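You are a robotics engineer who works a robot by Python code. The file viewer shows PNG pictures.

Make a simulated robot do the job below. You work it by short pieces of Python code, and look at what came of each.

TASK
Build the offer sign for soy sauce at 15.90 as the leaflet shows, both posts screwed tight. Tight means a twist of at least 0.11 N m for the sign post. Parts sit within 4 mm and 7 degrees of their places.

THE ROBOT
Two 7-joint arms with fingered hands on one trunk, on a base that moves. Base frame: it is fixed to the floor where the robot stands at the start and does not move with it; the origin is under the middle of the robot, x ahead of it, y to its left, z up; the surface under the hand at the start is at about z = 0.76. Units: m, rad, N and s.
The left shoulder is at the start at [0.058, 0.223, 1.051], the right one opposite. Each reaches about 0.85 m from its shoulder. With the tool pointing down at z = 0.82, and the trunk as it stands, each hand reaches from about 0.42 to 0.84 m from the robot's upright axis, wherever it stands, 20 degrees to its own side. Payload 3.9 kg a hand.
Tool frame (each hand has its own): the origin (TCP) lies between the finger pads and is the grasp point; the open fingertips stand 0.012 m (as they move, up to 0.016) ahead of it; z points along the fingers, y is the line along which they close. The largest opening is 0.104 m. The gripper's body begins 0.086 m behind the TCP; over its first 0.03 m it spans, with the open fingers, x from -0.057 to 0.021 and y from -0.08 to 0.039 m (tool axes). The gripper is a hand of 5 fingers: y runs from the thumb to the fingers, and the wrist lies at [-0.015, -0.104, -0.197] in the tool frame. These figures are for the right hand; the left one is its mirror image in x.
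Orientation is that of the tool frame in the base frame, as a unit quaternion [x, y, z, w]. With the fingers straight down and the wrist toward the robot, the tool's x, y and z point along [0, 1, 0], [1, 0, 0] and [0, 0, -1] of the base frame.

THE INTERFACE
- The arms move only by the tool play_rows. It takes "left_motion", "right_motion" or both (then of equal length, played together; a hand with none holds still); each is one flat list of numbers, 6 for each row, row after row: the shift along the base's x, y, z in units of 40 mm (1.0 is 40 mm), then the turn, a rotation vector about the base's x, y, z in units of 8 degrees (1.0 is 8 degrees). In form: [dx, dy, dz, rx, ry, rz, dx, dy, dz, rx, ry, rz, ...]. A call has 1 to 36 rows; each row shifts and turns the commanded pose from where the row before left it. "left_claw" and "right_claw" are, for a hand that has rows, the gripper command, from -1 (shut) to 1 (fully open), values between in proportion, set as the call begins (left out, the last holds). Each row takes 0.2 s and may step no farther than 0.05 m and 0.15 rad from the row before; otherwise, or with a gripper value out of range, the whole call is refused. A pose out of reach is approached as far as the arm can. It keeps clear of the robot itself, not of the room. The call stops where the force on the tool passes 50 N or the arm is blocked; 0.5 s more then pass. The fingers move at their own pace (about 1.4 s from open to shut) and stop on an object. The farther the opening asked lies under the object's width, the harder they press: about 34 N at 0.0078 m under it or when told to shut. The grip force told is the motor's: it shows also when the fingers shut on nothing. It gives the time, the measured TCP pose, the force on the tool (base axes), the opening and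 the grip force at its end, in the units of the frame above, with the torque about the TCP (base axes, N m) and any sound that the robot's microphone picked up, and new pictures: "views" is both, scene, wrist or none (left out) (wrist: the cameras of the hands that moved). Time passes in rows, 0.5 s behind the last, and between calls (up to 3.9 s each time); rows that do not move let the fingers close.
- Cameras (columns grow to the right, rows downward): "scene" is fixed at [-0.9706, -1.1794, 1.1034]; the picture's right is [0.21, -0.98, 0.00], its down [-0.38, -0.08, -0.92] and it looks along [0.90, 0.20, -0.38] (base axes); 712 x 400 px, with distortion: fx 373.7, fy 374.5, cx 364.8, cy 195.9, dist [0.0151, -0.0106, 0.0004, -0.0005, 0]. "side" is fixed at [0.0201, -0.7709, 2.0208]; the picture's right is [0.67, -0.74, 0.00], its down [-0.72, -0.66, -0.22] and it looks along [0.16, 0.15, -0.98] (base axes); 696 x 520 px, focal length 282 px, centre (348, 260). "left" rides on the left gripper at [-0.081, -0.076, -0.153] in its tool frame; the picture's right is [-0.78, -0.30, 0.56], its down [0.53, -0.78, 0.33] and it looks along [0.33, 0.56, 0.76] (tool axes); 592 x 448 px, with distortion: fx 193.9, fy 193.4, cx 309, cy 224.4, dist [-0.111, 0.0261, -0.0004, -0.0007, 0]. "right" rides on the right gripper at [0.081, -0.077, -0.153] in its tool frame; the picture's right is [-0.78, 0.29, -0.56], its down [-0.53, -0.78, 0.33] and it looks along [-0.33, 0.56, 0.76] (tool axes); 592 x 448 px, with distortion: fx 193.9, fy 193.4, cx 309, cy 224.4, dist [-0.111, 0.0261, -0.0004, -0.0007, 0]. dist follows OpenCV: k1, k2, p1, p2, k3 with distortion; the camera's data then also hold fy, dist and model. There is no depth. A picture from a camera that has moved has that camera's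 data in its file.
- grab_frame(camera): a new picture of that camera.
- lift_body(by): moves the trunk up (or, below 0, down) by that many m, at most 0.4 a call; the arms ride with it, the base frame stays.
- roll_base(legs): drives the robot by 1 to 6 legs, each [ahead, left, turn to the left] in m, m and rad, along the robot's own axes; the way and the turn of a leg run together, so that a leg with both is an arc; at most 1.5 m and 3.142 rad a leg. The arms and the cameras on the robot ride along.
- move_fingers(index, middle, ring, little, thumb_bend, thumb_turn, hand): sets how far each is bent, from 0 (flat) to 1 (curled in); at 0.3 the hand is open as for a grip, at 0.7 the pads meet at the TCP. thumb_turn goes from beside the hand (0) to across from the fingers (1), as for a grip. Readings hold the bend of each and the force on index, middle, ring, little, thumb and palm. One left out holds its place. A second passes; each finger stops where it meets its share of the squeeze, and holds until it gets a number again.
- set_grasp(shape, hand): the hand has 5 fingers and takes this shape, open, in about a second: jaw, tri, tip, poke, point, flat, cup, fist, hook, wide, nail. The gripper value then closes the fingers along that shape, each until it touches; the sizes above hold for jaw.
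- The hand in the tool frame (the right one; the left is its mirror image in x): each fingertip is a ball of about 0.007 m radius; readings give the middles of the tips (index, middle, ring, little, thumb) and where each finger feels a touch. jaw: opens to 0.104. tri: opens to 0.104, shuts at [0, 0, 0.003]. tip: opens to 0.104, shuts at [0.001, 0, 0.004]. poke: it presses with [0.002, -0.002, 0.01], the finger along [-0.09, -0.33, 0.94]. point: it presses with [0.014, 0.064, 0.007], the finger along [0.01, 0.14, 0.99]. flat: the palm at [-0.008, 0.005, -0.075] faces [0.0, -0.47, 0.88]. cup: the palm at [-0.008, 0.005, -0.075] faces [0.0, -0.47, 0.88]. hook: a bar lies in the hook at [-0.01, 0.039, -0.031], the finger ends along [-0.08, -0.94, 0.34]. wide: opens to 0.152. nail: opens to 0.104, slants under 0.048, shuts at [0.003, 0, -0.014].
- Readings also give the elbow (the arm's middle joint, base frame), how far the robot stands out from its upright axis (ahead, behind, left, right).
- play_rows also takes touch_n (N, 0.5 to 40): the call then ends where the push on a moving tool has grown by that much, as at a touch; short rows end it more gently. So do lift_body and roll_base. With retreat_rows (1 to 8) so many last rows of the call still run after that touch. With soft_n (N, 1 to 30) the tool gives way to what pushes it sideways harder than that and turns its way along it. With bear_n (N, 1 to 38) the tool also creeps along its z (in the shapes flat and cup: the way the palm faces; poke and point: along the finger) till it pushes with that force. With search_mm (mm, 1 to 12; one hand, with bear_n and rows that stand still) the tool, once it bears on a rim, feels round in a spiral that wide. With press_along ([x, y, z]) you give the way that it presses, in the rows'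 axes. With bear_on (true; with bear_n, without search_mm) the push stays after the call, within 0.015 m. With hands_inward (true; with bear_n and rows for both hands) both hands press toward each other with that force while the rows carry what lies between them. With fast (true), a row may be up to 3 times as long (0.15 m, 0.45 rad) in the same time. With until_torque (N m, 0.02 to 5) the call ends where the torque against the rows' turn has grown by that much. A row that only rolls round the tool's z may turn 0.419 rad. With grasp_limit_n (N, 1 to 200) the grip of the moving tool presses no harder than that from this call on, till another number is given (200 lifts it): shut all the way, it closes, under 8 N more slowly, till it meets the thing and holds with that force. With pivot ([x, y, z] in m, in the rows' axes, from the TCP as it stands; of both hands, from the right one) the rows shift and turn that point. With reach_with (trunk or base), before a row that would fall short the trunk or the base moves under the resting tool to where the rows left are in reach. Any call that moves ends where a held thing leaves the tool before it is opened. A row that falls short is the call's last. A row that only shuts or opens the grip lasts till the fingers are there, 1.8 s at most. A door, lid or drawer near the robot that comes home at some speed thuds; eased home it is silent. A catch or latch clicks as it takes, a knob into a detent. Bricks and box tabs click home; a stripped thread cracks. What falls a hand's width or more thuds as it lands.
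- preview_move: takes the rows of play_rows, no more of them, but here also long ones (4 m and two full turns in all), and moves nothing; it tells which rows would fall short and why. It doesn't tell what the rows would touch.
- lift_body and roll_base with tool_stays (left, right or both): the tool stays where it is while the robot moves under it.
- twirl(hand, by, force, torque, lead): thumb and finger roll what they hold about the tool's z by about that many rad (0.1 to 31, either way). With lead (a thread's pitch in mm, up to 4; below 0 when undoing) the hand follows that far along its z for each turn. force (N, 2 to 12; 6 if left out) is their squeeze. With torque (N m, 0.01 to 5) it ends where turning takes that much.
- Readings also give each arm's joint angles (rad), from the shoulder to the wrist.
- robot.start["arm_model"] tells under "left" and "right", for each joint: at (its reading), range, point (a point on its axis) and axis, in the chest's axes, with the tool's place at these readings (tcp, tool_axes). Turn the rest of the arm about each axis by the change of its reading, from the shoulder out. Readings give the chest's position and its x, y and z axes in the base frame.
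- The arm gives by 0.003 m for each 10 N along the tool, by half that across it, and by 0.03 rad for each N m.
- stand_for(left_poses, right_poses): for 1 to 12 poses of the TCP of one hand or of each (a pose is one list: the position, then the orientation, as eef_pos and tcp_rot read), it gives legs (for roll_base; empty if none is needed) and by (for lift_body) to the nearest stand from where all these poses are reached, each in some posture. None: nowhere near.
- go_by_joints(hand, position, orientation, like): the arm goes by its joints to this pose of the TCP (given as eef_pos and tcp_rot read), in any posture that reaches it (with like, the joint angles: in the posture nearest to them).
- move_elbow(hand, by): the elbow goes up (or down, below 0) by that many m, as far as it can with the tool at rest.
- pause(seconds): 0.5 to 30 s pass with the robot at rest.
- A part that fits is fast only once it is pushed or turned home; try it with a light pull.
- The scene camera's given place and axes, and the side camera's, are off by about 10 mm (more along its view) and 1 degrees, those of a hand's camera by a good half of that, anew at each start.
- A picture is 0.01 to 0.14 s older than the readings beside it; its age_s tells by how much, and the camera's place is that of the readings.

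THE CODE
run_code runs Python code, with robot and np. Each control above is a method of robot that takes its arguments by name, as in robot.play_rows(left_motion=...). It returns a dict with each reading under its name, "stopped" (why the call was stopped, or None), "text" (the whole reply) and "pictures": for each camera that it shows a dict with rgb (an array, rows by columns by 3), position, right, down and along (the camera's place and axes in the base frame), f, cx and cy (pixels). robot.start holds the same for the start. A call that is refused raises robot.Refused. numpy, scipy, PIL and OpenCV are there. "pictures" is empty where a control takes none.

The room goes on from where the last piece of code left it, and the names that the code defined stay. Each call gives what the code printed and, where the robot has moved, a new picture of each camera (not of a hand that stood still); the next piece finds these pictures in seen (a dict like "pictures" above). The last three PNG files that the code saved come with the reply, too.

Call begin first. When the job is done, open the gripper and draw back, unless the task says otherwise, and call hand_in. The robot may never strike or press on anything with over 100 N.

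Request:
begin()

```text
The code runs in /workdir/runs/start0.
time_s: 0.0
left_eef_pos: [0.4956, -0.085, 1.0232]
left_tcp_rot: [0.707, 0.707, 0.001, -0.001]
left_contact_force: [-0.8, 0.0, -0.5]
left_moment: [-0.02, -0.01, -0.01]
left_finger_gap: 0.1036
left_finger_force: 0.1
left_shape: jaw
left_bend: [0.3, 0.3, 0.3, 0.3, 0.3, 0.97]
left_finger forces: [0.0, 0.0, 0.0, 0.1, 0.0, 0.1]
left_fingertips: [[-0.0054, 0.0577, 0.0036], [0.0119, 0.0581, 0.0045], [0.0282, 0.0595, -0.0001], [0.0427, 0.0564, -0.019], [-0.001, -0.0586, 0.0015]]
left_joint angles: [1.763, -0.037, -1.044, 1.569, 0.873, -2.011, 1.271]
left_elbow: [0.3848, 0.1912, 1.0685]
right_eef_pos: [0.3313, -0.4711, 1.0279]
right_tcp_rot: [0.707, 0.708, 0.0, -0.001]
right_contact_force: [-0.2, 0.0, -0.8]
right_moment: [0.0, 0.0, -0.01]
right_finger_gap: 0.1034
right_finger_force: 0.0
right_shape: jaw
right_bend: [0.3, 0.3, 0.3, 0.3, 0.3, 0.97]
right_finger forces: [0.0, 0.0, 0.0, 0.0, 0.1, 0.0]
right_fingertips: [[0.0063, 0.0579, 0.0034], [-0.0104, 0.059, 0.0044], [-0.0277, 0.0586, -0.0003], [-0.0434, 0.0572, -0.0187], [-0.0007, -0.0583, 0.0023]]
right_joint angles: [1.023, 2.22, -0.599, 2.068, 2.047, -1.026, 0.093]
right_elbow: [-0.0728, -0.492, 1.1862]
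trunk travel left (down, up): [-0.175, 0.216]
robot x, y, heading: [-0.0037, 0.0012, -0.0]
stands out: [0.572, 0.424, 0.283, 0.565]
chest position: [0.0191, -0.0023, 1.0565]
chest axes: [[0.9859, 0.0004, -0.1672], [0.0, 1.0, 0.0024], [0.1672, -0.0024, 0.9859]]
at 0 s; pictures: scene, right, left, side
```

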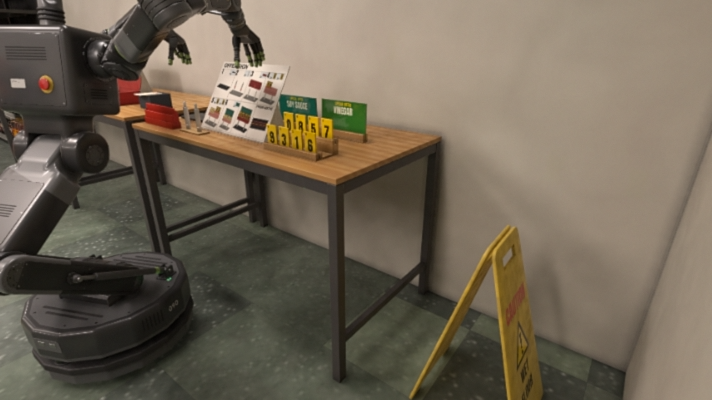

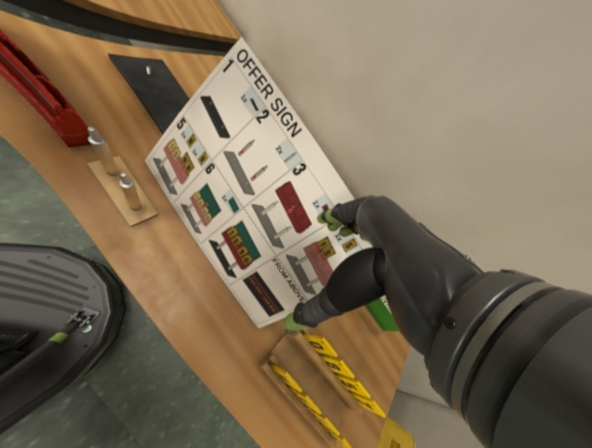

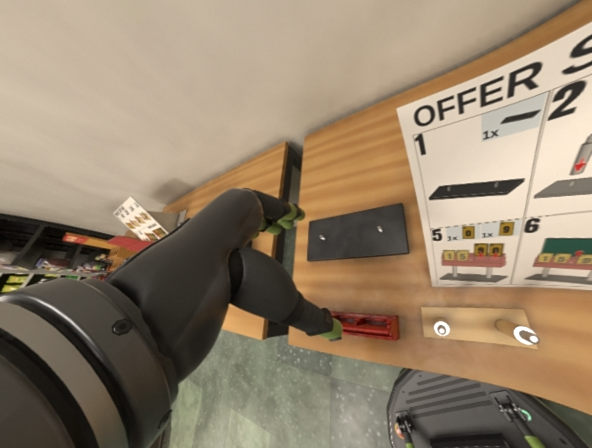

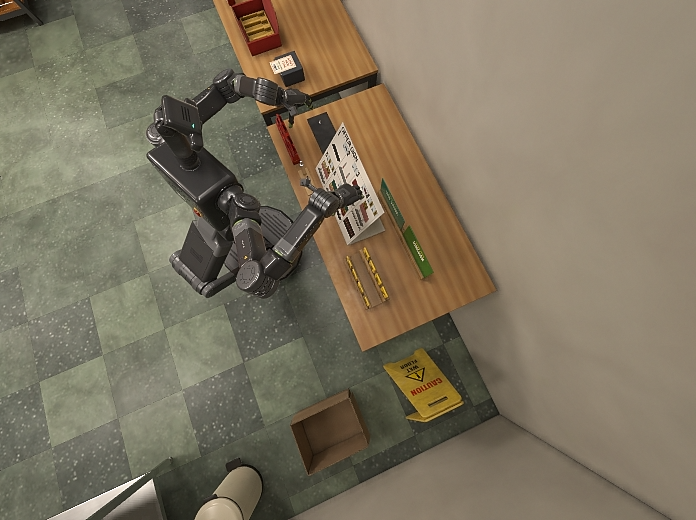

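```python
import os, cv2, json
from PIL import Image
print(os.getcwd())
print(robot.start.keys())
P=robot.start['pictures']
for k,v in P.items():
    print(k,{a:(b if a!='rgb' else b.shape) for a,b in v.items()})
print(robot.start['arm_model'])
def up(img,box,s,name):
    x0,y0,x1,y1=box
    c=img[y0:y1,x0:x1]
    c=cv2.resize(c,None,fx=s,fy=s,interpolation=cv2.INTER_CUBIC)
    Image.fromarray(c).save(name)
up(P['scene']['rgb'],(110,40,390,190),4,'a.png')
up(P['right']['rgb'],(60,20,420,448),2.5,'b.png')
up(P['side']['rgb'],(250,80,500,350),4,'c.png')
```

```text
/workdir/runs/start0
dict_keys(['stopped', 'text', 'time_s', 'left_eef_pos', 'left_tcp_rot', 'left_contact_force', 'left_moment', 'left_finger_gap', 'left_finger_force', 'left_shape', 'left_bend', 'left_finger forces', 'left_fingertips', 'left_joint angles', 'left_elbow', 'right_eef_pos', 'right_tcp_rot', 'right_contact_force', 'right_moment', 'right_finger_gap', 'right_finger_force', 'right_shape', 'right_bend', 'right_finger forces', 'right_fingertips', 'right_joint angles', 'right_elbow', 'trunk travel left (down, up)', 'robot x, y, heading', 'stands out', 'chest position', 'chest axes', 'pictures', 'arm_model'])
scene {'position': array([-0.9706, -1.1794,  1.1034]), 'right': array([ 0.2115, -0.9774,  0.    ]), 'down': array([-0.3758, -0.0813, -0.9231]), 'along': array([ 0.9022,  0.1952, -0.3845]), 'f': 373.7, 'cx': 364.8, 'cy': 195.9, 'fy': 374.5, 'dist': array([ 0.0151, -0.0106,  0.0004, -0.0005,  0.    ]), 'model': 'radial', 'age_s': 0.068, 'rgb': (400, 712, 3)}
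right {'position': array([ 0.254 , -0.3897,  1.1812]), 'right': array([ 0.2984, -0.7778,  0.5532]), 'down': array([-0.777 , -0.5346, -0.3324]), 'along': array([ 0.5542, -0.3307, -0.7638]), 'f': 193.9, 'cx': 309.0, 'cy': 224.4, 'fy': 193.4, 'dist': array([-0.111 ,  0.0261, -0.0004, -0.0007,  0.    ]), 'model': 'radial', 'age_s': 0.081, 'rgb': (448, 592, 3)}
left {'position': array([ 0.4199, -0.1664,  1.1746]), 'right': array([-0.2955, -0.7762, -0.557 ]), 'down': array([-0.7771,  0.5345, -0.3325]), 'along': array([ 0.5558,  0.3346, -0.761 ]), 'f': 193.9, 'cx': 309.0, 'cy': 224.4, 'fy': 193.4, 'dist': array([-0.111 ,  0.0261, -0.0004, -0.0007,  0.    ]), 'model': 'radial', 'age_s': 0.07, 'rgb': (448, 592, 3)}
side {'position': array([ 0.0201, -0.7709,  2.0208]), 'right': array([ 0.6711, -0.7413,  0.    ]), 'down': array([-0.7236, -0.6551, -0.2176]), 'along': array([ 0.1613,  0.1461, -0.976 ]), 'f': 281.6, 'cx': 348.0, 'cy': 260.0, 'age_s': 0.071, 'rgb': (520, 696, 3)}
{'left': {'at': [1.76243, -0.03648, -1.04406, 1.56975, 0.87179, -2.01062, 1.2713], 'range': [[-1.15192, 2.96706], [-0.40143, 2.56563], [-2.56563, 2.56563], [0.03491, 2.51327], [-2.86234, 2.86234], [-2.00713, 2.00713], [-3.00197, 3.00197]], 'point': [[0.0393, 0.1561, 0.0002], [0.0393, 0.2256, 0.0], [0.1357, 0.222, 0.0188], [0.3581, 0.1964, 0.0724], [0.3655, 0.1122, 0.1236], [0.3395, -0.0652, 0.2243], [0.3794, -0.0654, 0.1865]], 'axis': [[-0.0004, -1.0, 0.0024], [-0.1911, 0.0024, 0.9816], [-0.9809, 0.0365, -0.1911], [0.147, -0.5045, -0.8508], [0.1264, 0.8627, -0.4897], [-0.6564, -0.2974, -0.6933], [-0.7268, 0.0028, 0.6869]], 'slides': [False, False, False, False, False, False, False], 'tcp': [0.4754, -0.0809, 0.0473], 'tool_axes': [[0.0003, 1.0, -0.0037], [0.9859, 0.0003, 0.1671], [0.1671, -0.0037, -0.9859]]}, 'right':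 {'at': [1.02224, 2.22076, -0.59847, 2.06874, 2.04727, -1.02695, 0.0932], 'range': [[-1.15192, 2.96706], [-0.40143, 2.56563], [-2.56563, 2.56563], [0.03491, 2.51327], [-2.86234, 2.86234], [-2.00713, 2.00713], [-3.00197, 3.00197]], 'point': [[0.0391, -0.151, 0.0009], [0.0391, -0.2205, 0.001], [-0.0117, -0.2987, 0.0322], [-0.114, -0.4878, 0.1144], [-0.0223, -0.4972, 0.15], [0.1754, -0.4806, 0.2042], [0.2154, -0.4807, 0.1664]], 'axis': [[-0.0004, -1.0, 0.0024], [-0.5209, -0.0018, -0.8536], [-0.5169, -0.7951, 0.3171], [-0.2677, 0.5021, 0.8224], [0.9613, 0.0809, 0.2635], [0.0643, -0.9954, 0.071], [0.7267, -0.002, -0.6869]], 'slides': [False, False, False, False, False, False, False], 'tcp': [0.3113, -0.4661, 0.0271], 'tool_axes': [[-0.0004, 1.0, -0.0034], [0.986, 0.001, 0.167], [0.167, -0.0033, -0.986]]}}
at 0 s; pictures: a.png, b.png, c.png
```

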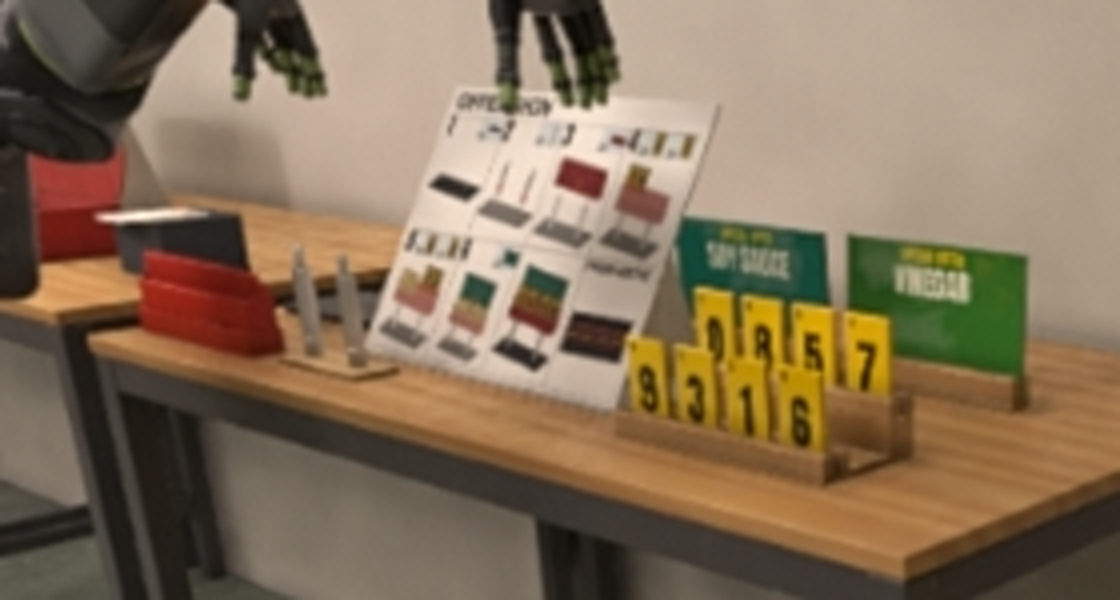

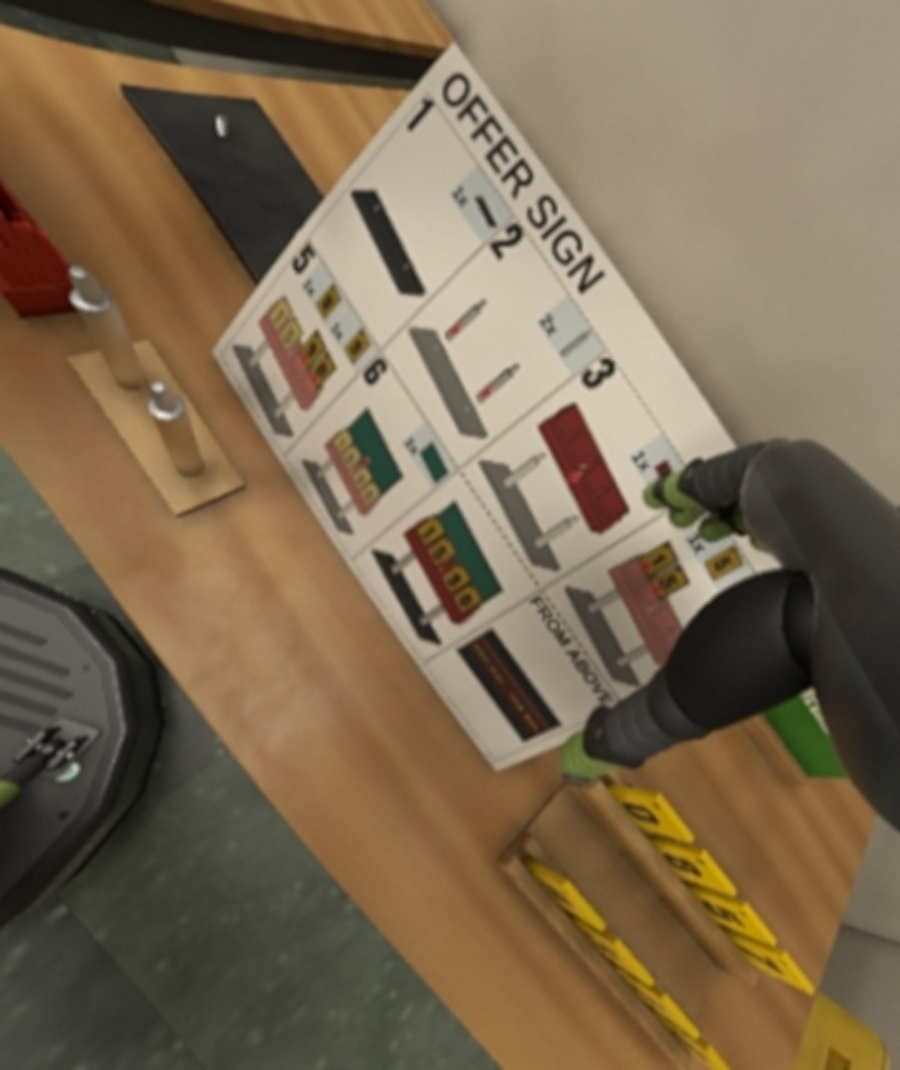

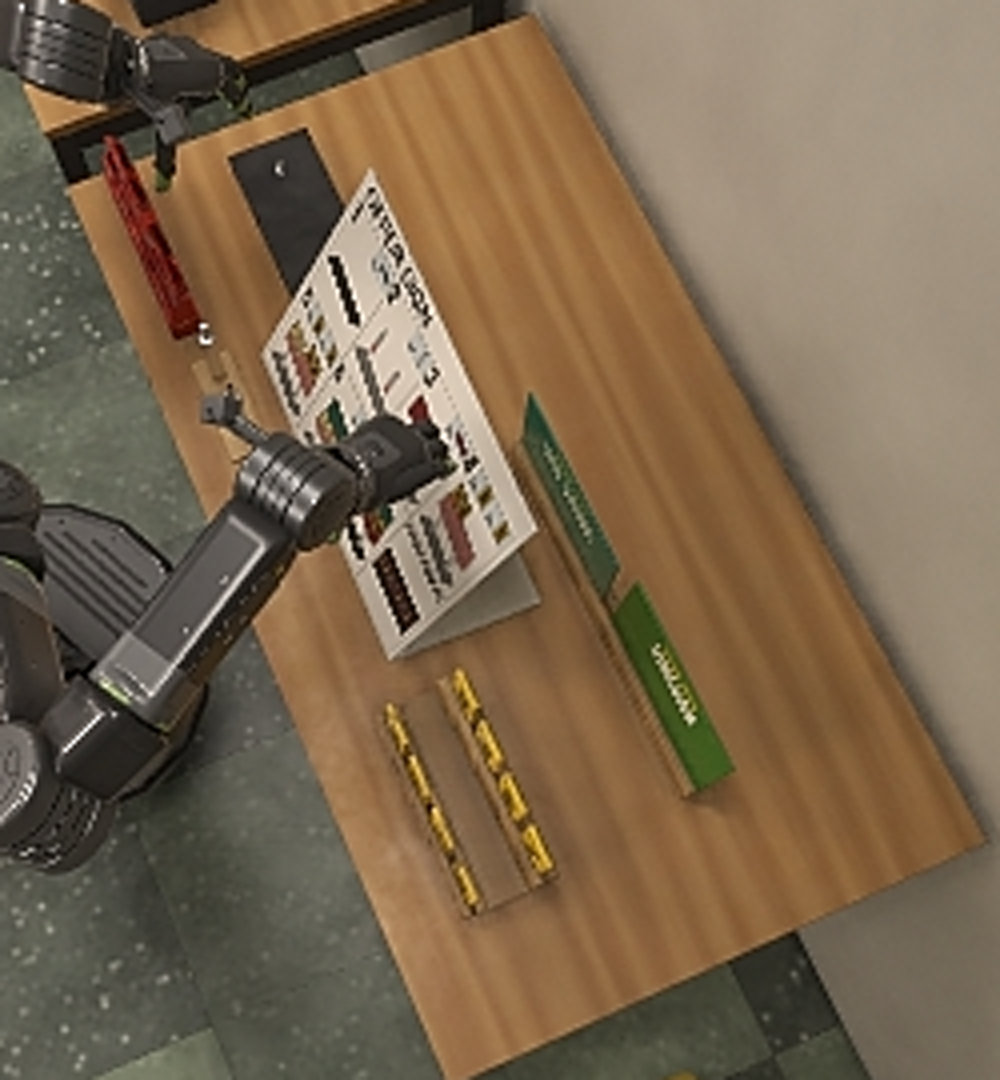

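```python
from scipy.spatial.transform import Rotation as Rot
np.set_printoptions(precision=4,suppress=True,linewidth=160)
def camK(c):
    K=np.array([[c['f'],0,c['cx']],[0,c.get('fy',c['f']),c['cy']],[0,0,1.]])
    d=np.array(c.get('dist',np.zeros(5)),float)
    R=np.array([c['right'],c['down'],c['along']],float)
    return K,d,R,np.array(c['position'],float)
def proj(c,pts):
    K,d,R,p=camK(c)
    q=(np.atleast_2d(pts)-p)@R.T
    uv,_=cv2.projectPoints(q.reshape(-1,1,3).astype(float),np.zeros(3),np.zeros(3),K,d)
    return uv.reshape(-1,2)
def ray(c,uv):
    K,d,R,p=camK(c)
    n=cv2.undistortPointsIter(np.array(uv,float).reshape(-1,1,2),K,d,None,None,(3,100,1e-9)).reshape(-1,2)
    v=np.c_[n,np.ones(len(n))]@R
    return p,v/np.linalg.norm(v,axis=1,keepdims=True)
def onz(c,uv,z):
    p,v=ray(c,uv)
    return p+v*((z-p[2])/v[:,2])[:,None]
def tri(obs):
    A=np.zeros((3,3));b=np.zeros(3);L=[]
    for c,uv in obs:
        p,v=ray(c,uv);v=v[0]
        M=np.eye(3)-np.outer(v,v);A+=M;b+=M@p;L.append((M,p))
    x=np.linalg.solve(A,b)
    return x,[float(np.round(np.linalg.norm(M@(x-p)),4)) for M,p in L]
S=P['side']
def sp(u,v): return (250+u/4,80+v/4)
print('table corners',onz(S,[sp(68,188),sp(533,15),sp(988,842),(363,349)],0.76))
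print('plate',onz(S,[sp(229,157),sp(307,127)],0.765))
print('leaflet bottom',onz(S,[sp(262,355),sp(394,658),sp(540,603)],0.76))
print('digit rack',onz(S,[sp(470,915),sp(550,885),sp(385,712)],0.78))
print('card rack',onz(S,[sp(690,797),sp(515,440)],0.78))
L=P['left']
print('plate L',onz(L,[(309,221),(402,203),(409,253),(307,261)],0.765))
print('studs',onz(L,[(323,238),(381,229)],0.77))
print('post tray',onz(L,[(421,308),(524,309),(539,347),(423,337)],0.765))
print('rail',onz(L,[(398,317),(398,340)],0.78))
print(tri([(L,(309,221)),(P['right'],(60+122/2.5,20+86/2.5)),(S,sp(307,127))]))
print(tri([(L,(307,261)),(P['right'],(60+122/2.5,20+86/2.5))]))
print(tri([(L,(309,221)),(P['right'],(60+255/2.5,20+99/2.5))]))
print('leaflet top left',tri([(L,(397,108)),(P['right'],(241,38))]))
print('leaflet bot left',tri([(L,(432,286)),(P['right'],(145,160))]))
print('leaflet top right',tri([(S,sp(537,528)),(P['scene'],(110+720/4,40+103/4))]))
up(L['rgb'],(280,170,560,370),4,'a.png')
```

```text
table corners [[ 0.4677  0.1946  0.76  ]
 [ 1.0683 -0.0753  0.76  ]
 [ 0.5726 -1.1709  0.76  ]
 [-0.0181 -0.8921  0.76  ]]
plate [[0.6368 0.0701 0.765 ]
 [0.7367 0.0264 0.765 ]]
leaflet bottom [[ 0.4633 -0.1528  0.76  ]
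 [ 0.2847 -0.5344  0.76  ]
 [ 0.4494 -0.6165  0.76  ]]
digit rack [[ 0.1211 -0.7937  0.78  ]
 [ 0.2041 -0.8372  0.78  ]
 [ 0.2267 -0.5731  0.78  ]]
card rack [[ 0.3825 -0.8896  0.78  ]
 [ 0.5779 -0.464   0.78  ]]
plate L [[ 0.7288  0.01    0.765 ]
 [ 0.6244 -0.2112  0.765 ]
 [ 0.5231 -0.1655  0.765 ]
 [ 0.6257  0.0559  0.765 ]]
studs [[ 0.6553 -0.0113  0.77  ]
 [ 0.5957 -0.1438  0.77  ]]
post tray [[ 0.4258 -0.1325  0.765 ]
 [ 0.369  -0.2612  0.765 ]
 [ 0.3257 -0.2428  0.765 ]
 [ 0.3826 -0.1114  0.765 ]]
rail [[ 0.4271 -0.091   0.78  ]
 [ 0.3932 -0.0729  0.78  ]]
(array([0.6903, 0.0179, 0.779 ]), [0.0291, 0.0624, 0.0347])
(array([0.6415, 0.0609, 0.7464]), [0.0083, 0.0083])
(array([0.7544, 0.0198, 0.7372]), [0.0048, 0.0048])
leaflet top left (array([ 0.6002, -0.2422,  1.0119]), [0.0007, 0.0007])
leaflet bot left (array([ 0.4564, -0.1724,  0.7556]), [0.0059, 0.0059])
leaflet top right (array([ 0.4175, -0.5949,  1.0133]), [0.002, 0.002])
at 0 s; pictures: a.png
```

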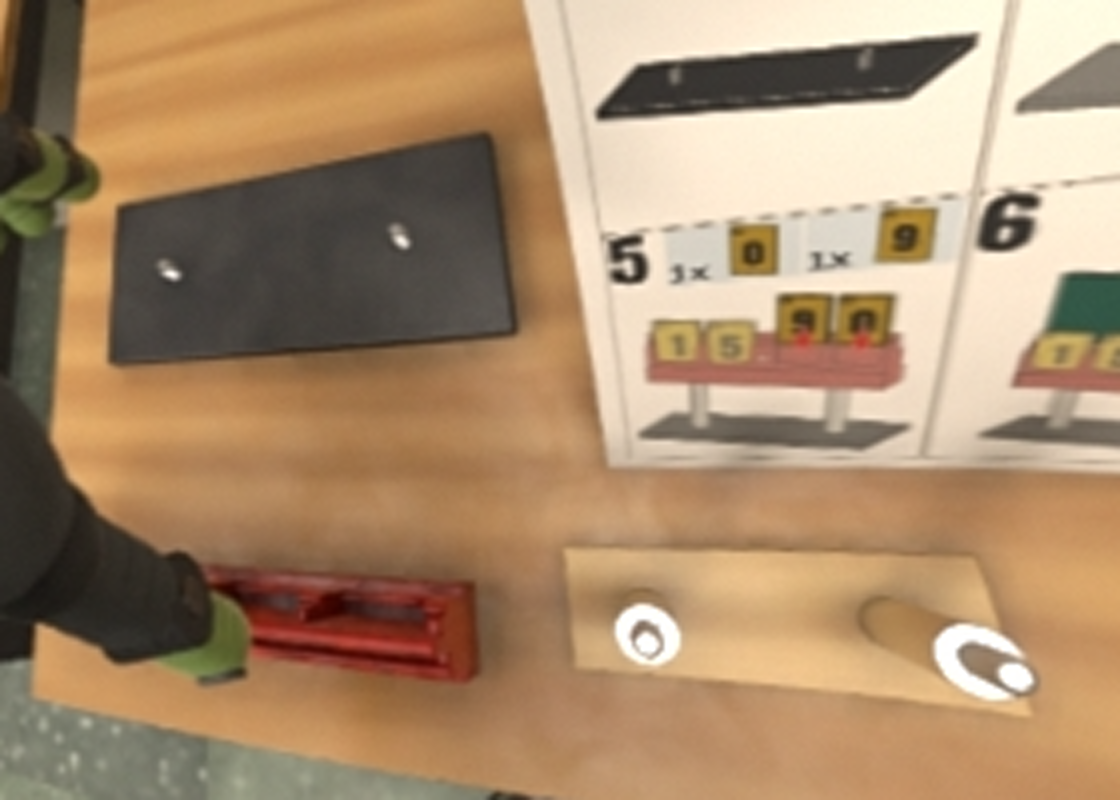

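```python
TH=np.radians(-24.2)
U=np.array([np.cos(TH),np.sin(TH),0]);V=np.array([-np.sin(TH),np.cos(TH),0]);Z=np.array([0,0,1.])
TB=np.array([U,V,Z]).T   # table->base
def T2B(p): return np.asarray(p,float)@TB.T
def B2T(p): return np.asarray(p,float)@TB
R0=np.array([[0,1,0],[1,0,0],[0,0,-1.]]).T
def Rz(d): return Rot.from_euler('z',d,degrees=True).as_matrix()
def Rax(a,d): return Rot.from_rotvec(np.asarray(a,float)/np.linalg.norm(a)*np.radians(d)).as_matrix()
def Rdown(yaw=0): return TB@Rz(yaw)@R0   # yaw relative to table
st=dict(robot.start)
def upd(r):
    for k,v in r.items():
        if k not in('pictures',): st[k]=v
    return r
def pose(h): return np.array(st[h+'_eef_pos'],float),Rot.from_quat(st[h+'_tcp_rot']).as_matrix()
def mkrows(p0,Ra,p1,Rb,step=0.03,astep=0.12,n=None):
    dp=np.asarray(p1)-p0; rv=Rot.from_matrix(Rb@Ra.T).as_rotvec()
    if n is None: n=max(1,int(np.ceil(max(np.linalg.norm(dp)/step,np.linalg.norm(rv)/astep))))
    return [list(np.r_[dp/n/0.04,rv/n/np.radians(8)])]*n
def flat(rows): return [float(x) for r in rows for x in r]
def show(h,r=None):
    p,R=pose(h)
    Rt=TB.T@R
    print(h,'T',B2T(p),'y',Rt[:,1].round(3),'z',Rt[:,2].round(3),'F',B2T(st[h+'_contact_force']).round(1),'M',B2T(st[h+'_moment']).round(2),'gap',st[h+'_finger_gap'],'gf',st[h+'_finger_force'],'q',np.round(st[h+'_joint angles'],2),'elb',B2T(st[h+'_elbow']).round(2))
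    if r is not None and r.get('stopped'): print('  STOPPED:',r['stopped'])
def path(h,wps,step=0.03,astep=0.12):
    p,R=pose(h);rows=[]
    for w in wps:
        q,Rq=w
        q=T2B(q) if q is not None else p
        Rq=R if Rq is None else Rq
        rows+=mkrows(p,R,q,Rq,step,astep);p,R=q,Rq
    return rows
def go(h,pt=None,R=None,step=0.03,astep=0.12,claw=None,quiet=False,via=(),tail=0,**kw):
    rows=path(h,list(via)+[(pt,R)],step,astep)+[[0]*6]*tail
    for i in range(0,len(rows),36):
        a={h+'_motion':flat(rows[i:i+36])}
        if claw is not None: a[h+'_claw']=claw
        r=upd(robot.play_rows(**a,**kw))
        if r['stopped']: break
    if not quiet: show(h,r)
    return r
def prev(h,pt=None,R=None,via=()):
    rows=path(h,list(via)+[(pt,R)],0.15,0.4)
    r=robot.preview_move(**{h+'_motion':flat(rows)})
    print(r['text'])
    return r
def rectify(c,o,ex,ey,w,hh,s):
    xs,ys=np.meshgrid(np.arange(int(w*s))/s,np.arange(int(hh*s))/s)
    pts=o+xs[...,None]*ex+ys[...,None]*ey
    K,d,R,p=camK(c)
    q=(pts-p)@R.T
    x=q[...,0]/q[...,2];y=q[...,1]/q[...,2];r2=x*x+y*y
    k=1+d[0]*r2+d[1]*r2*r2+d[4]*r2**3
    xd=x*k+2*d[2]*x*y+d[3]*(r2+2*x*x);yd=y*k+d[2]*(r2+2*y*y)+2*d[3]*x*y
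    mu=(K[0,0]*xd+K[0,2]).astype(np.float32);mv=(K[1,1]*yd+K[1,2]).astype(np.float32)
    mu[q[...,2]<0.01]=-10
    return cv2.remap(c['rgb'],mu,mv,cv2.INTER_CUBIC)
def save(a,n): Image.fromarray(a).save(n)
for nm,p in dict(TL=[0.6002,-0.2422,1.0119],BL=[0.4564,-0.1724,0.7556],TR=[0.4175,-0.5949,1.0133],BR=[0.2847,-0.5344,0.76],back=[0.4494,-0.6165,0.76],s1=[0.6553,-0.0113,0.77],s2=[0.5957,-0.1438,0.77]).items(): print(nm,B2T(p))
LTL=np.array([0.6002,-0.2422,1.0119]);LBL=np.array([0.4564,-0.1724,0.76])
ey=(LBL-LTL);print(np.linalg.norm(ey));ey/=np.linalg.norm(ey)
save(rectify(P['right'],LTL+0.02*V-0.02*ey,-V,ey,0.45,0.34,2500),'a.png')
show('left');show('right')
```

```text
TL [0.6467 0.0251 1.0119]
BL [0.487  0.0298 0.7556]
TR [ 0.6247 -0.3715  1.0133]
BR [ 0.4787 -0.3707  0.76  ]
back [ 0.6626 -0.3781  0.76  ]
s1 [0.6023 0.2583 0.77  ]
s2 [0.6023 0.113  0.77  ]
0.29833553258034823
left T [0.4869 0.1256 1.0232] y [0.912 0.41  0.   ] z [-0.001  0.003 -1.   ] F [-0.7 -0.3 -0.5] M [-0.01 -0.02 -0.01] gap 0.1036 gf 0.1 q [ 1.76 -0.04 -1.04  1.57  0.87 -2.01  1.27] elb [0.27 0.33 1.07]
right T [ 0.4953 -0.2939  1.0279] y [ 0.912  0.411 -0.001] z [-0.002  0.001 -1.   ] F [-0.2 -0.1 -0.8] M [ 0.    0.   -0.01] gap 0.1034 gf 0.0 q [ 1.02  2.22 -0.6   2.07  2.05 -1.03  0.09] elb [ 0.14 -0.48  1.19]
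at 0 s; pictures: a.png
```

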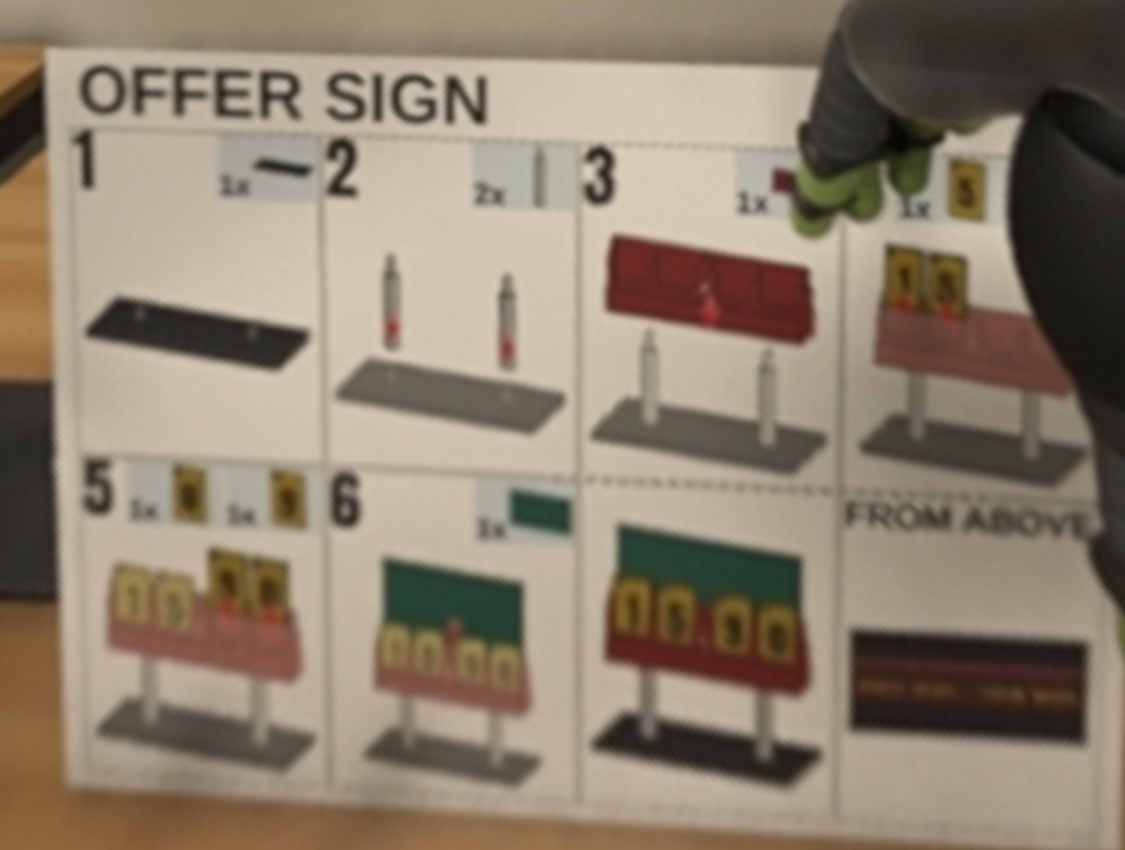

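```python
r=upd(robot.lift_body(by=0.1));print(r['text'])
r=upd(robot.roll_base(legs=[[0,0,float(TH)]]));print(r['text'])
show('left');show('right')
```

```text
time_s: 1.8
left_eef_pos: [0.4952, -0.0857, 1.1214]
left_tcp_rot: [0.708, 0.707, 0.001, -0.003]
left_contact_force: [1.1, -0.7, 0.3]
left_moment: [-0.02, -0.03, 0.0]
left_finger_gap: 0.1036
left_finger_force: 0.0
left_shape: jaw
left_bend: [0.3, 0.3, 0.3, 0.3, 0.3, 0.97]
left_finger forces: [0.1, 0.0, 0.0, 0.0, 0.0, 0.0]
left_fingertips: [[-0.0054, 0.0577, 0.0036], [0.0119, 0.0581, 0.0045], [0.0282, 0.0595, -0.0001], [0.0427, 0.0564, -0.019], [-0.001, -0.0586, 0.0015]]
left_joint angles: [1.55, -0.098, -0.93, 1.459, 0.677, -2.014, 1.094]
left_elbow: [0.3483, 0.1742, 1.1444]
right_eef_pos: [0.3315, -0.4714, 1.1272]
right_tcp_rot: [0.707, 0.708, 0.0, 0.0]
right_contact_force: [0.2, 0.3, -0.3]
right_moment: [-0.01, 0.01, -0.03]
right_finger_gap: 0.1034
right_finger_force: 0.0
right_shape: jaw
right_bend: [0.3, 0.3, 0.3, 0.3, 0.3, 0.97]
right_finger forces: [0.0, 0.0, 0.1, 0.1, 0.0, 0.1]
right_fingertips: [[0.0063, 0.0579, 0.0034], [-0.0104, 0.059, 0.0044], [-0.0277, 0.0586, -0.0003], [-0.0434, 0.0572, -0.0187], [-0.0007, -0.0583, 0.0023]]
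right_joint angles: [0.967, 1.991, -0.546, 2.018, 1.848, -1.185, 0.22]
right_elbow: [-0.0639, -0.5251, 1.2451]
trunk travel left (down, up): [-0.275, 0.116]
robot x, y, heading: [-0.0037, 0.0012, -0.0]
stands out: [0.573, 0.382, 0.28, 0.599]
chest position: [-0.014, -0.003, 1.1584]
chest axes: [[0.9986, 0.0002, -0.0524], [0.0, 1.0, 0.0027], [0.0524, -0.0026, 0.9986]]
time_s: 3.6
left_eef_pos: [0.4168, -0.2816, 1.1223]
left_tcp_rot: [0.841, 0.541, 0.0, -0.002]
left_contact_force: [0.2, 0.0, 0.3]
left_moment: [-0.01, 0.02, 0.02]
left_finger_gap: 0.1036
left_finger_force: 0.1
left_shape: jaw
left_bend: [0.3, 0.3, 0.3, 0.3, 0.3, 0.97]
left_finger forces: [0.1, 0.1, 0.0, 0.0, 0.0, 0.0]
left_fingertips: [[-0.0054, 0.0577, 0.0036], [0.0119, 0.0581, 0.0045], [0.0282, 0.0595, -0.0001], [0.0427, 0.0564, -0.019], [-0.001, -0.0586, 0.0015]]
left_joint angles: [1.55, -0.098, -0.93, 1.461, 0.677, -2.014, 1.094]
left_elbow: [0.3923, 0.0134, 1.1437]
right_eef_pos: [0.1082, -0.5656, 1.1284]
right_tcp_rot: [0.841, 0.541, 0.0, 0.001]
right_contact_force: [-0.6, -0.4, 0.9]
right_moment: [-0.01, 0.01, 0.0]
right_finger_gap: 0.1034
right_finger_force: 0.1
right_shape: jaw
right_bend: [0.3, 0.3, 0.3, 0.3, 0.3, 0.97]
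right_finger forces: [0.0, 0.0, 0.1, 0.1, 0.0, 0.1]
right_fingertips: [[0.0063, 0.0579, 0.0034], [-0.0104, 0.059, 0.0044], [-0.0277, 0.0586, -0.0003], [-0.0434, 0.0572, -0.0187], [-0.0007, -0.0583, 0.0023]]
right_joint angles: [0.967, 1.99, -0.545, 2.019, 1.847, -1.183, 0.222]
right_elbow: [-0.2753, -0.4496, 1.2464]
trunk travel left (down, up): [-0.273, 0.118]
robot x, y, heading: [0.0007, -0.0002, -0.426]
stands out: [0.573, 0.382, 0.28, 0.598]
chest position: [-0.0137, 0.0029, 1.1575]
chest axes: [[0.9093, -0.4129, -0.0524], [0.4136, 0.9105, 0.0024], [0.0467, -0.0239, 0.9986]]
left T [ 0.4956 -0.086   1.1223] y [ 1.    -0.005 -0.003] z [-0.003  0.002 -1.   ] F [0.2 0.1 0.3] M [-0.02  0.01  0.02] gap 0.1036 gf 0.1 q [ 1.55 -0.1  -0.93  1.46  0.68 -2.01  1.09] elb [0.35 0.17 1.14]
right T [ 0.3305 -0.4715  1.1284] y [ 1.    -0.005  0.002] z [ 0.002 -0.001 -1.   ] F [-0.4 -0.6  0.9] M [-0.01  0.01  0.  ] gap 0.1034 gf 0.1 q [ 0.97  1.99 -0.55  2.02  1.85 -1.18  0.22] elb [-0.07 -0.52  1.25]
at 4 s; pictures: scene, right, left, side
```

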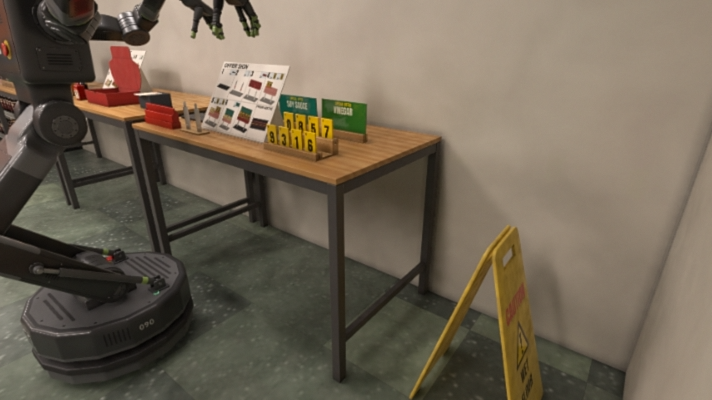

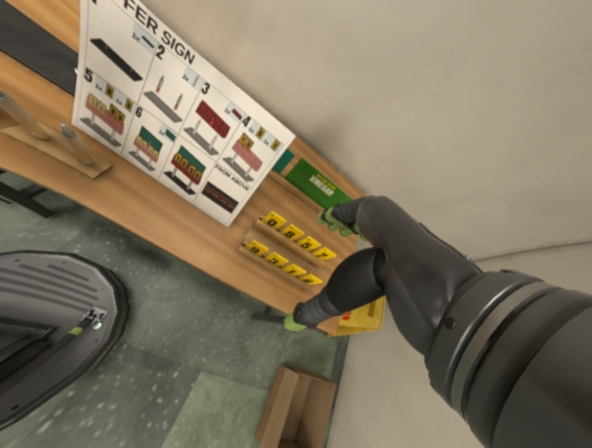

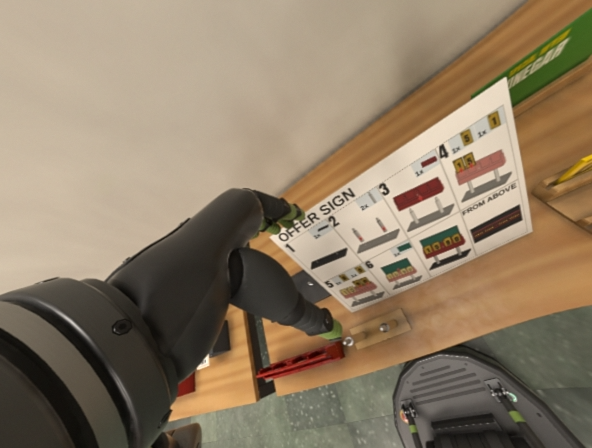

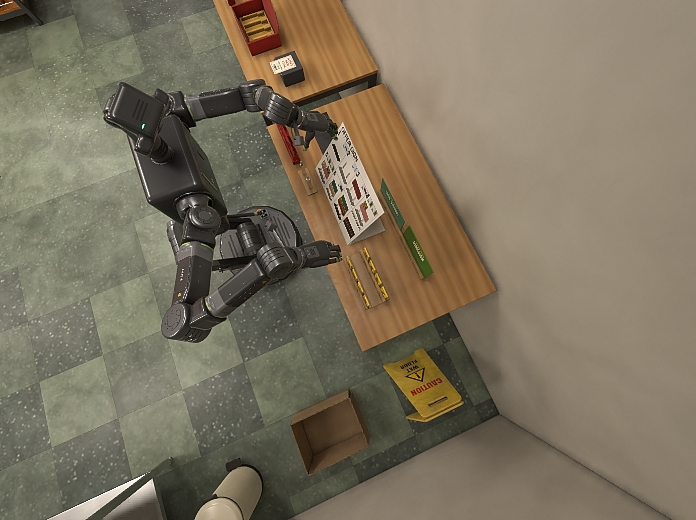

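```python
views={}
def snap(h,name):
    r=robot.grab_frame(camera=h)
    c=dict(r['pictures'][h])
    if h in('left','right'):
        c['tp'],c['tR']=pose(h);c['hand']=h
    views[name]=c
    return c
r=robot.grab_frame(camera='left');print(r.keys());print(r['text'])
snap('left','L1');snap('right','R1');snap('side','S1');snap('scene','C1')
go('left',[0.50,0.26,1.10],Rdown(0))
go('left',[0.50,0.26,0.95],Rdown(0))
go('right',[0.45,-0.35,0.93],Rdown(0),via=[([0.42,-0.36,1.05],None)])
c=snap('right','R2');l=snap('left','L2')
LTL=T2B([0.636,0.028,1.012]);LBL=T2B([0.483,0.028,0.76]);ey=LBL-LTL;ey/=np.linalg.norm(ey)
save(rectify(c,LTL+0.02*V-0.02*ey,-V,ey,0.45,0.34,3000),'a.png')
up(l['rgb'],(200,150,592,448),3,'b.png')
```

```text
dict_keys(['stopped', 'text', 'taken', 'pictures'])
taken
left T [0.4988 0.2578 1.0986] y [ 1.    -0.005 -0.003] z [-0.003 -0.001 -1.   ] F [-0.2  0.1  0.1] M [-0.01  0.03  0.02] gap 0.1036 gf 0.2 q [ 1.6   0.98 -1.08  1.9   1.21 -1.61  0.83] elb [0.22 0.49 1.16]
left T [0.5029 0.2606 0.9524] y [1.    0.005 0.004] z [ 0.004 -0.005 -1.   ] F [-0.2 -0.3 -0.3] M [-0.   -0.02  0.  ] gap 0.1036 gf 0.1 q [ 1.32  1.07 -1.23  1.99  0.96 -1.3   0.95] elb [0.19 0.5  1.11]
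right T [ 0.4493 -0.3509  0.9319] y [ 1.     0.005 -0.004] z [-0.004  0.    -1.   ] F [-0.5 -0.  -0.4] M [0.   0.   0.01] gap 0.1037 gf 0.1 q [ 0.55  1.2  -0.4   2.08  0.96 -1.31  0.63] elb [ 0.1  -0.52  1.05]
at 11 s; pictures: scene, right, left, side, a.png, b.png
```

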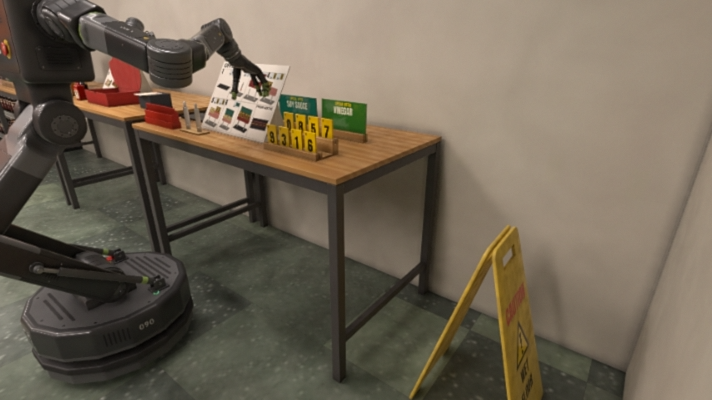

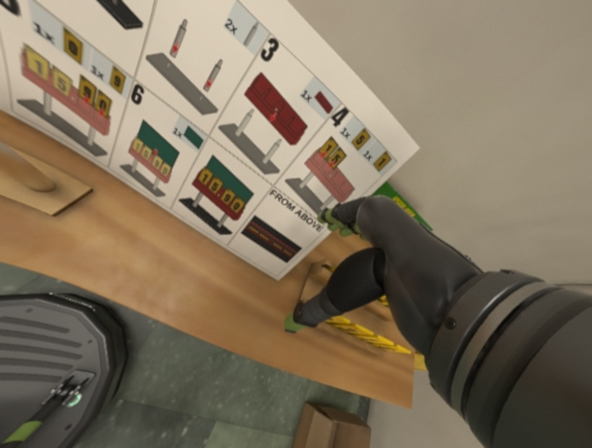

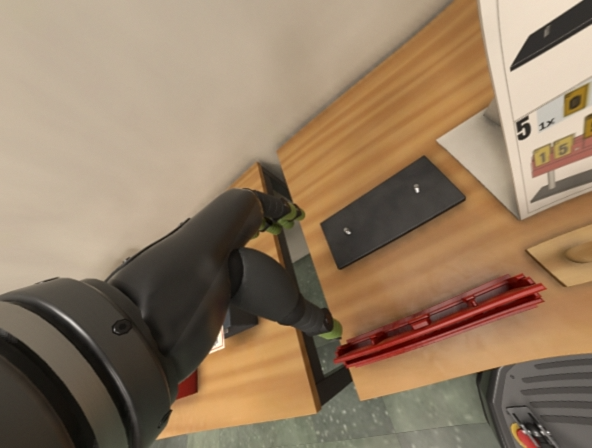

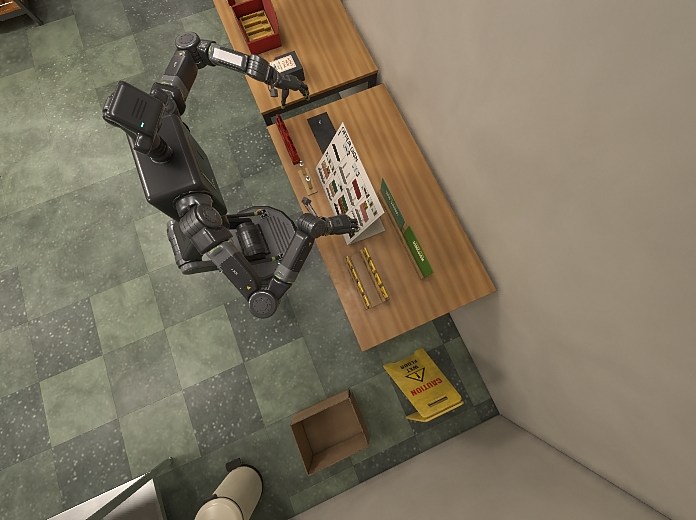

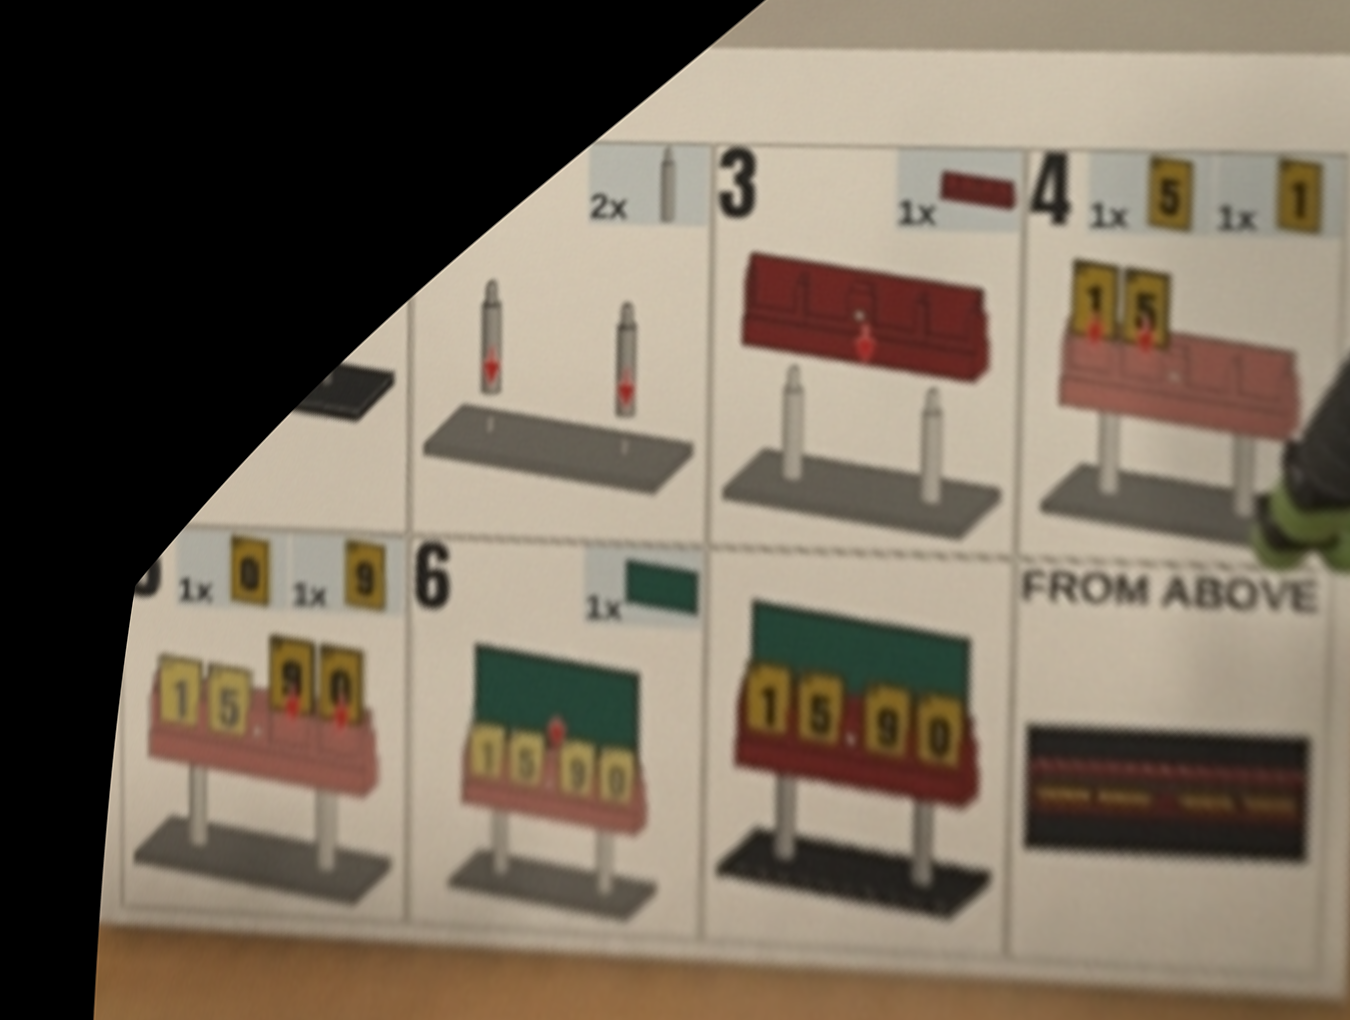

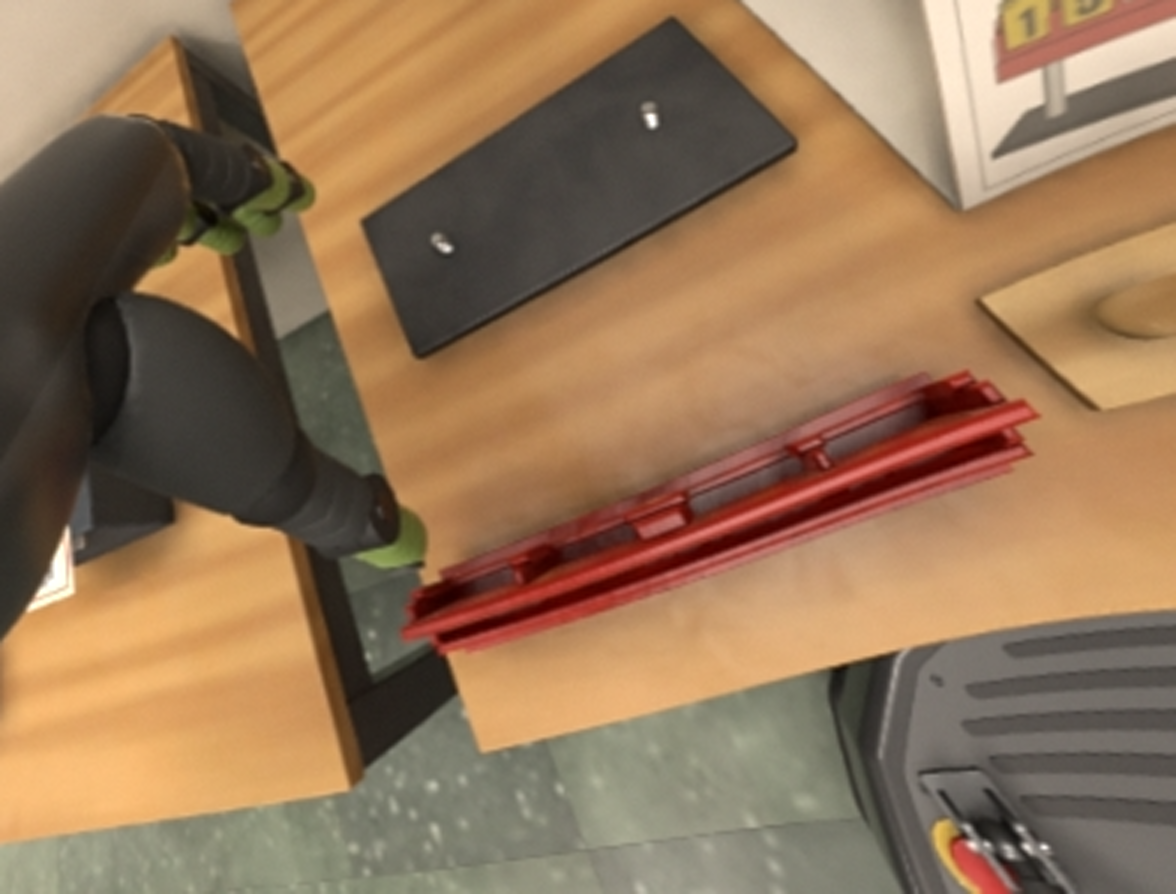

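```python
def Rt(yaw=0,pitch=0,roll=0):
    # pitch>0: fingers point away from robot (in yawed frame); roll>0: fingers point to left
    return TB@Rz(yaw)@Rax([0,1,0],-pitch)@Rax([1,0,0],roll)@R0
plan=[('L3',[0.46,0.10,0.95],Rt(0)),('L4',[0.42,0.16,0.93],Rt(-35)),('L5',[0.50,0.22,0.93],Rt(-70)),('L6',[0.47,0.24,0.95],Rt(-20,30)),('L7',[0.58,0.24,0.95],Rt(30,0,-10))]
for n,p,R in plan:
    r=go('left',p,R)
    if r['stopped']: break
    snap('left',n)
def mont(names,cols=2):
    ims=[views[n]['rgb'] for n in names]
    while len(ims)%cols: ims.append(np.zeros_like(ims[0]))
    return np.vstack([np.hstack(ims[i:i+cols]) for i in range(0,len(ims),cols)])
save(mont(['L3','L4','L5','L6']),'a.png')
```

```text
left T [0.4578 0.1006 0.9521] y [1.    0.006 0.002] z [ 0.002  0.011 -1.   ] F [-0.3 -0.   0.1] M [ 0.02 -0.    0.01] gap 0.1036 gf 0.1 q [ 1.36  0.65 -1.3   2.11  0.8  -1.66  1.34] elb [0.29 0.4  1.09]
left T [0.4196 0.157  0.9287] y [ 0.817 -0.576 -0.002] z [-0.005 -0.004 -1.   ] F [ 0.4 -0.2  0.7] M [-0.    0.01  0.  ] gap 0.1036 gf 0.0 q [ 1.28  1.05 -1.28  2.21  1.09 -1.11  0.59] elb [0.2  0.49 1.1 ]
left T [0.5017 0.2223 0.93  ] y [ 0.339 -0.941  0.012] z [ 0.001 -0.013 -1.   ] F [ 0.  -1.1  0.1] M [0.   0.   0.03] gap 0.1036 gf 0.0 q [ 1.32  0.98 -1.23  1.61  1.8  -1.14 -0.69] elb [0.22 0.48 1.1 ]
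left T [0.4688 0.2394 0.9504] y [ 0.819 -0.296  0.492] z [ 0.465 -0.161 -0.871] F [-0.5 -0.2  0. ] M [ 0.01 -0.04  0.02] gap 0.1036 gf 0.1 q [ 0.83  1.36 -1.04  2.29  0.32 -0.62  1.11] elb [0.09 0.54 1.1 ]
left T [0.5802 0.2398 0.9504] y [ 0.865  0.502 -0.003] z [ 0.085 -0.153 -0.985] F [-0.2 -0.4  0.4] M [0.03 0.01 0.01] gap 0.1036 gf 0.2 q [ 1.2   0.77 -1.02  1.73  0.7  -1.54  1.35] elb [0.26 0.44 1.06]
at 22 s; pictures: scene, left, side, a.png
```

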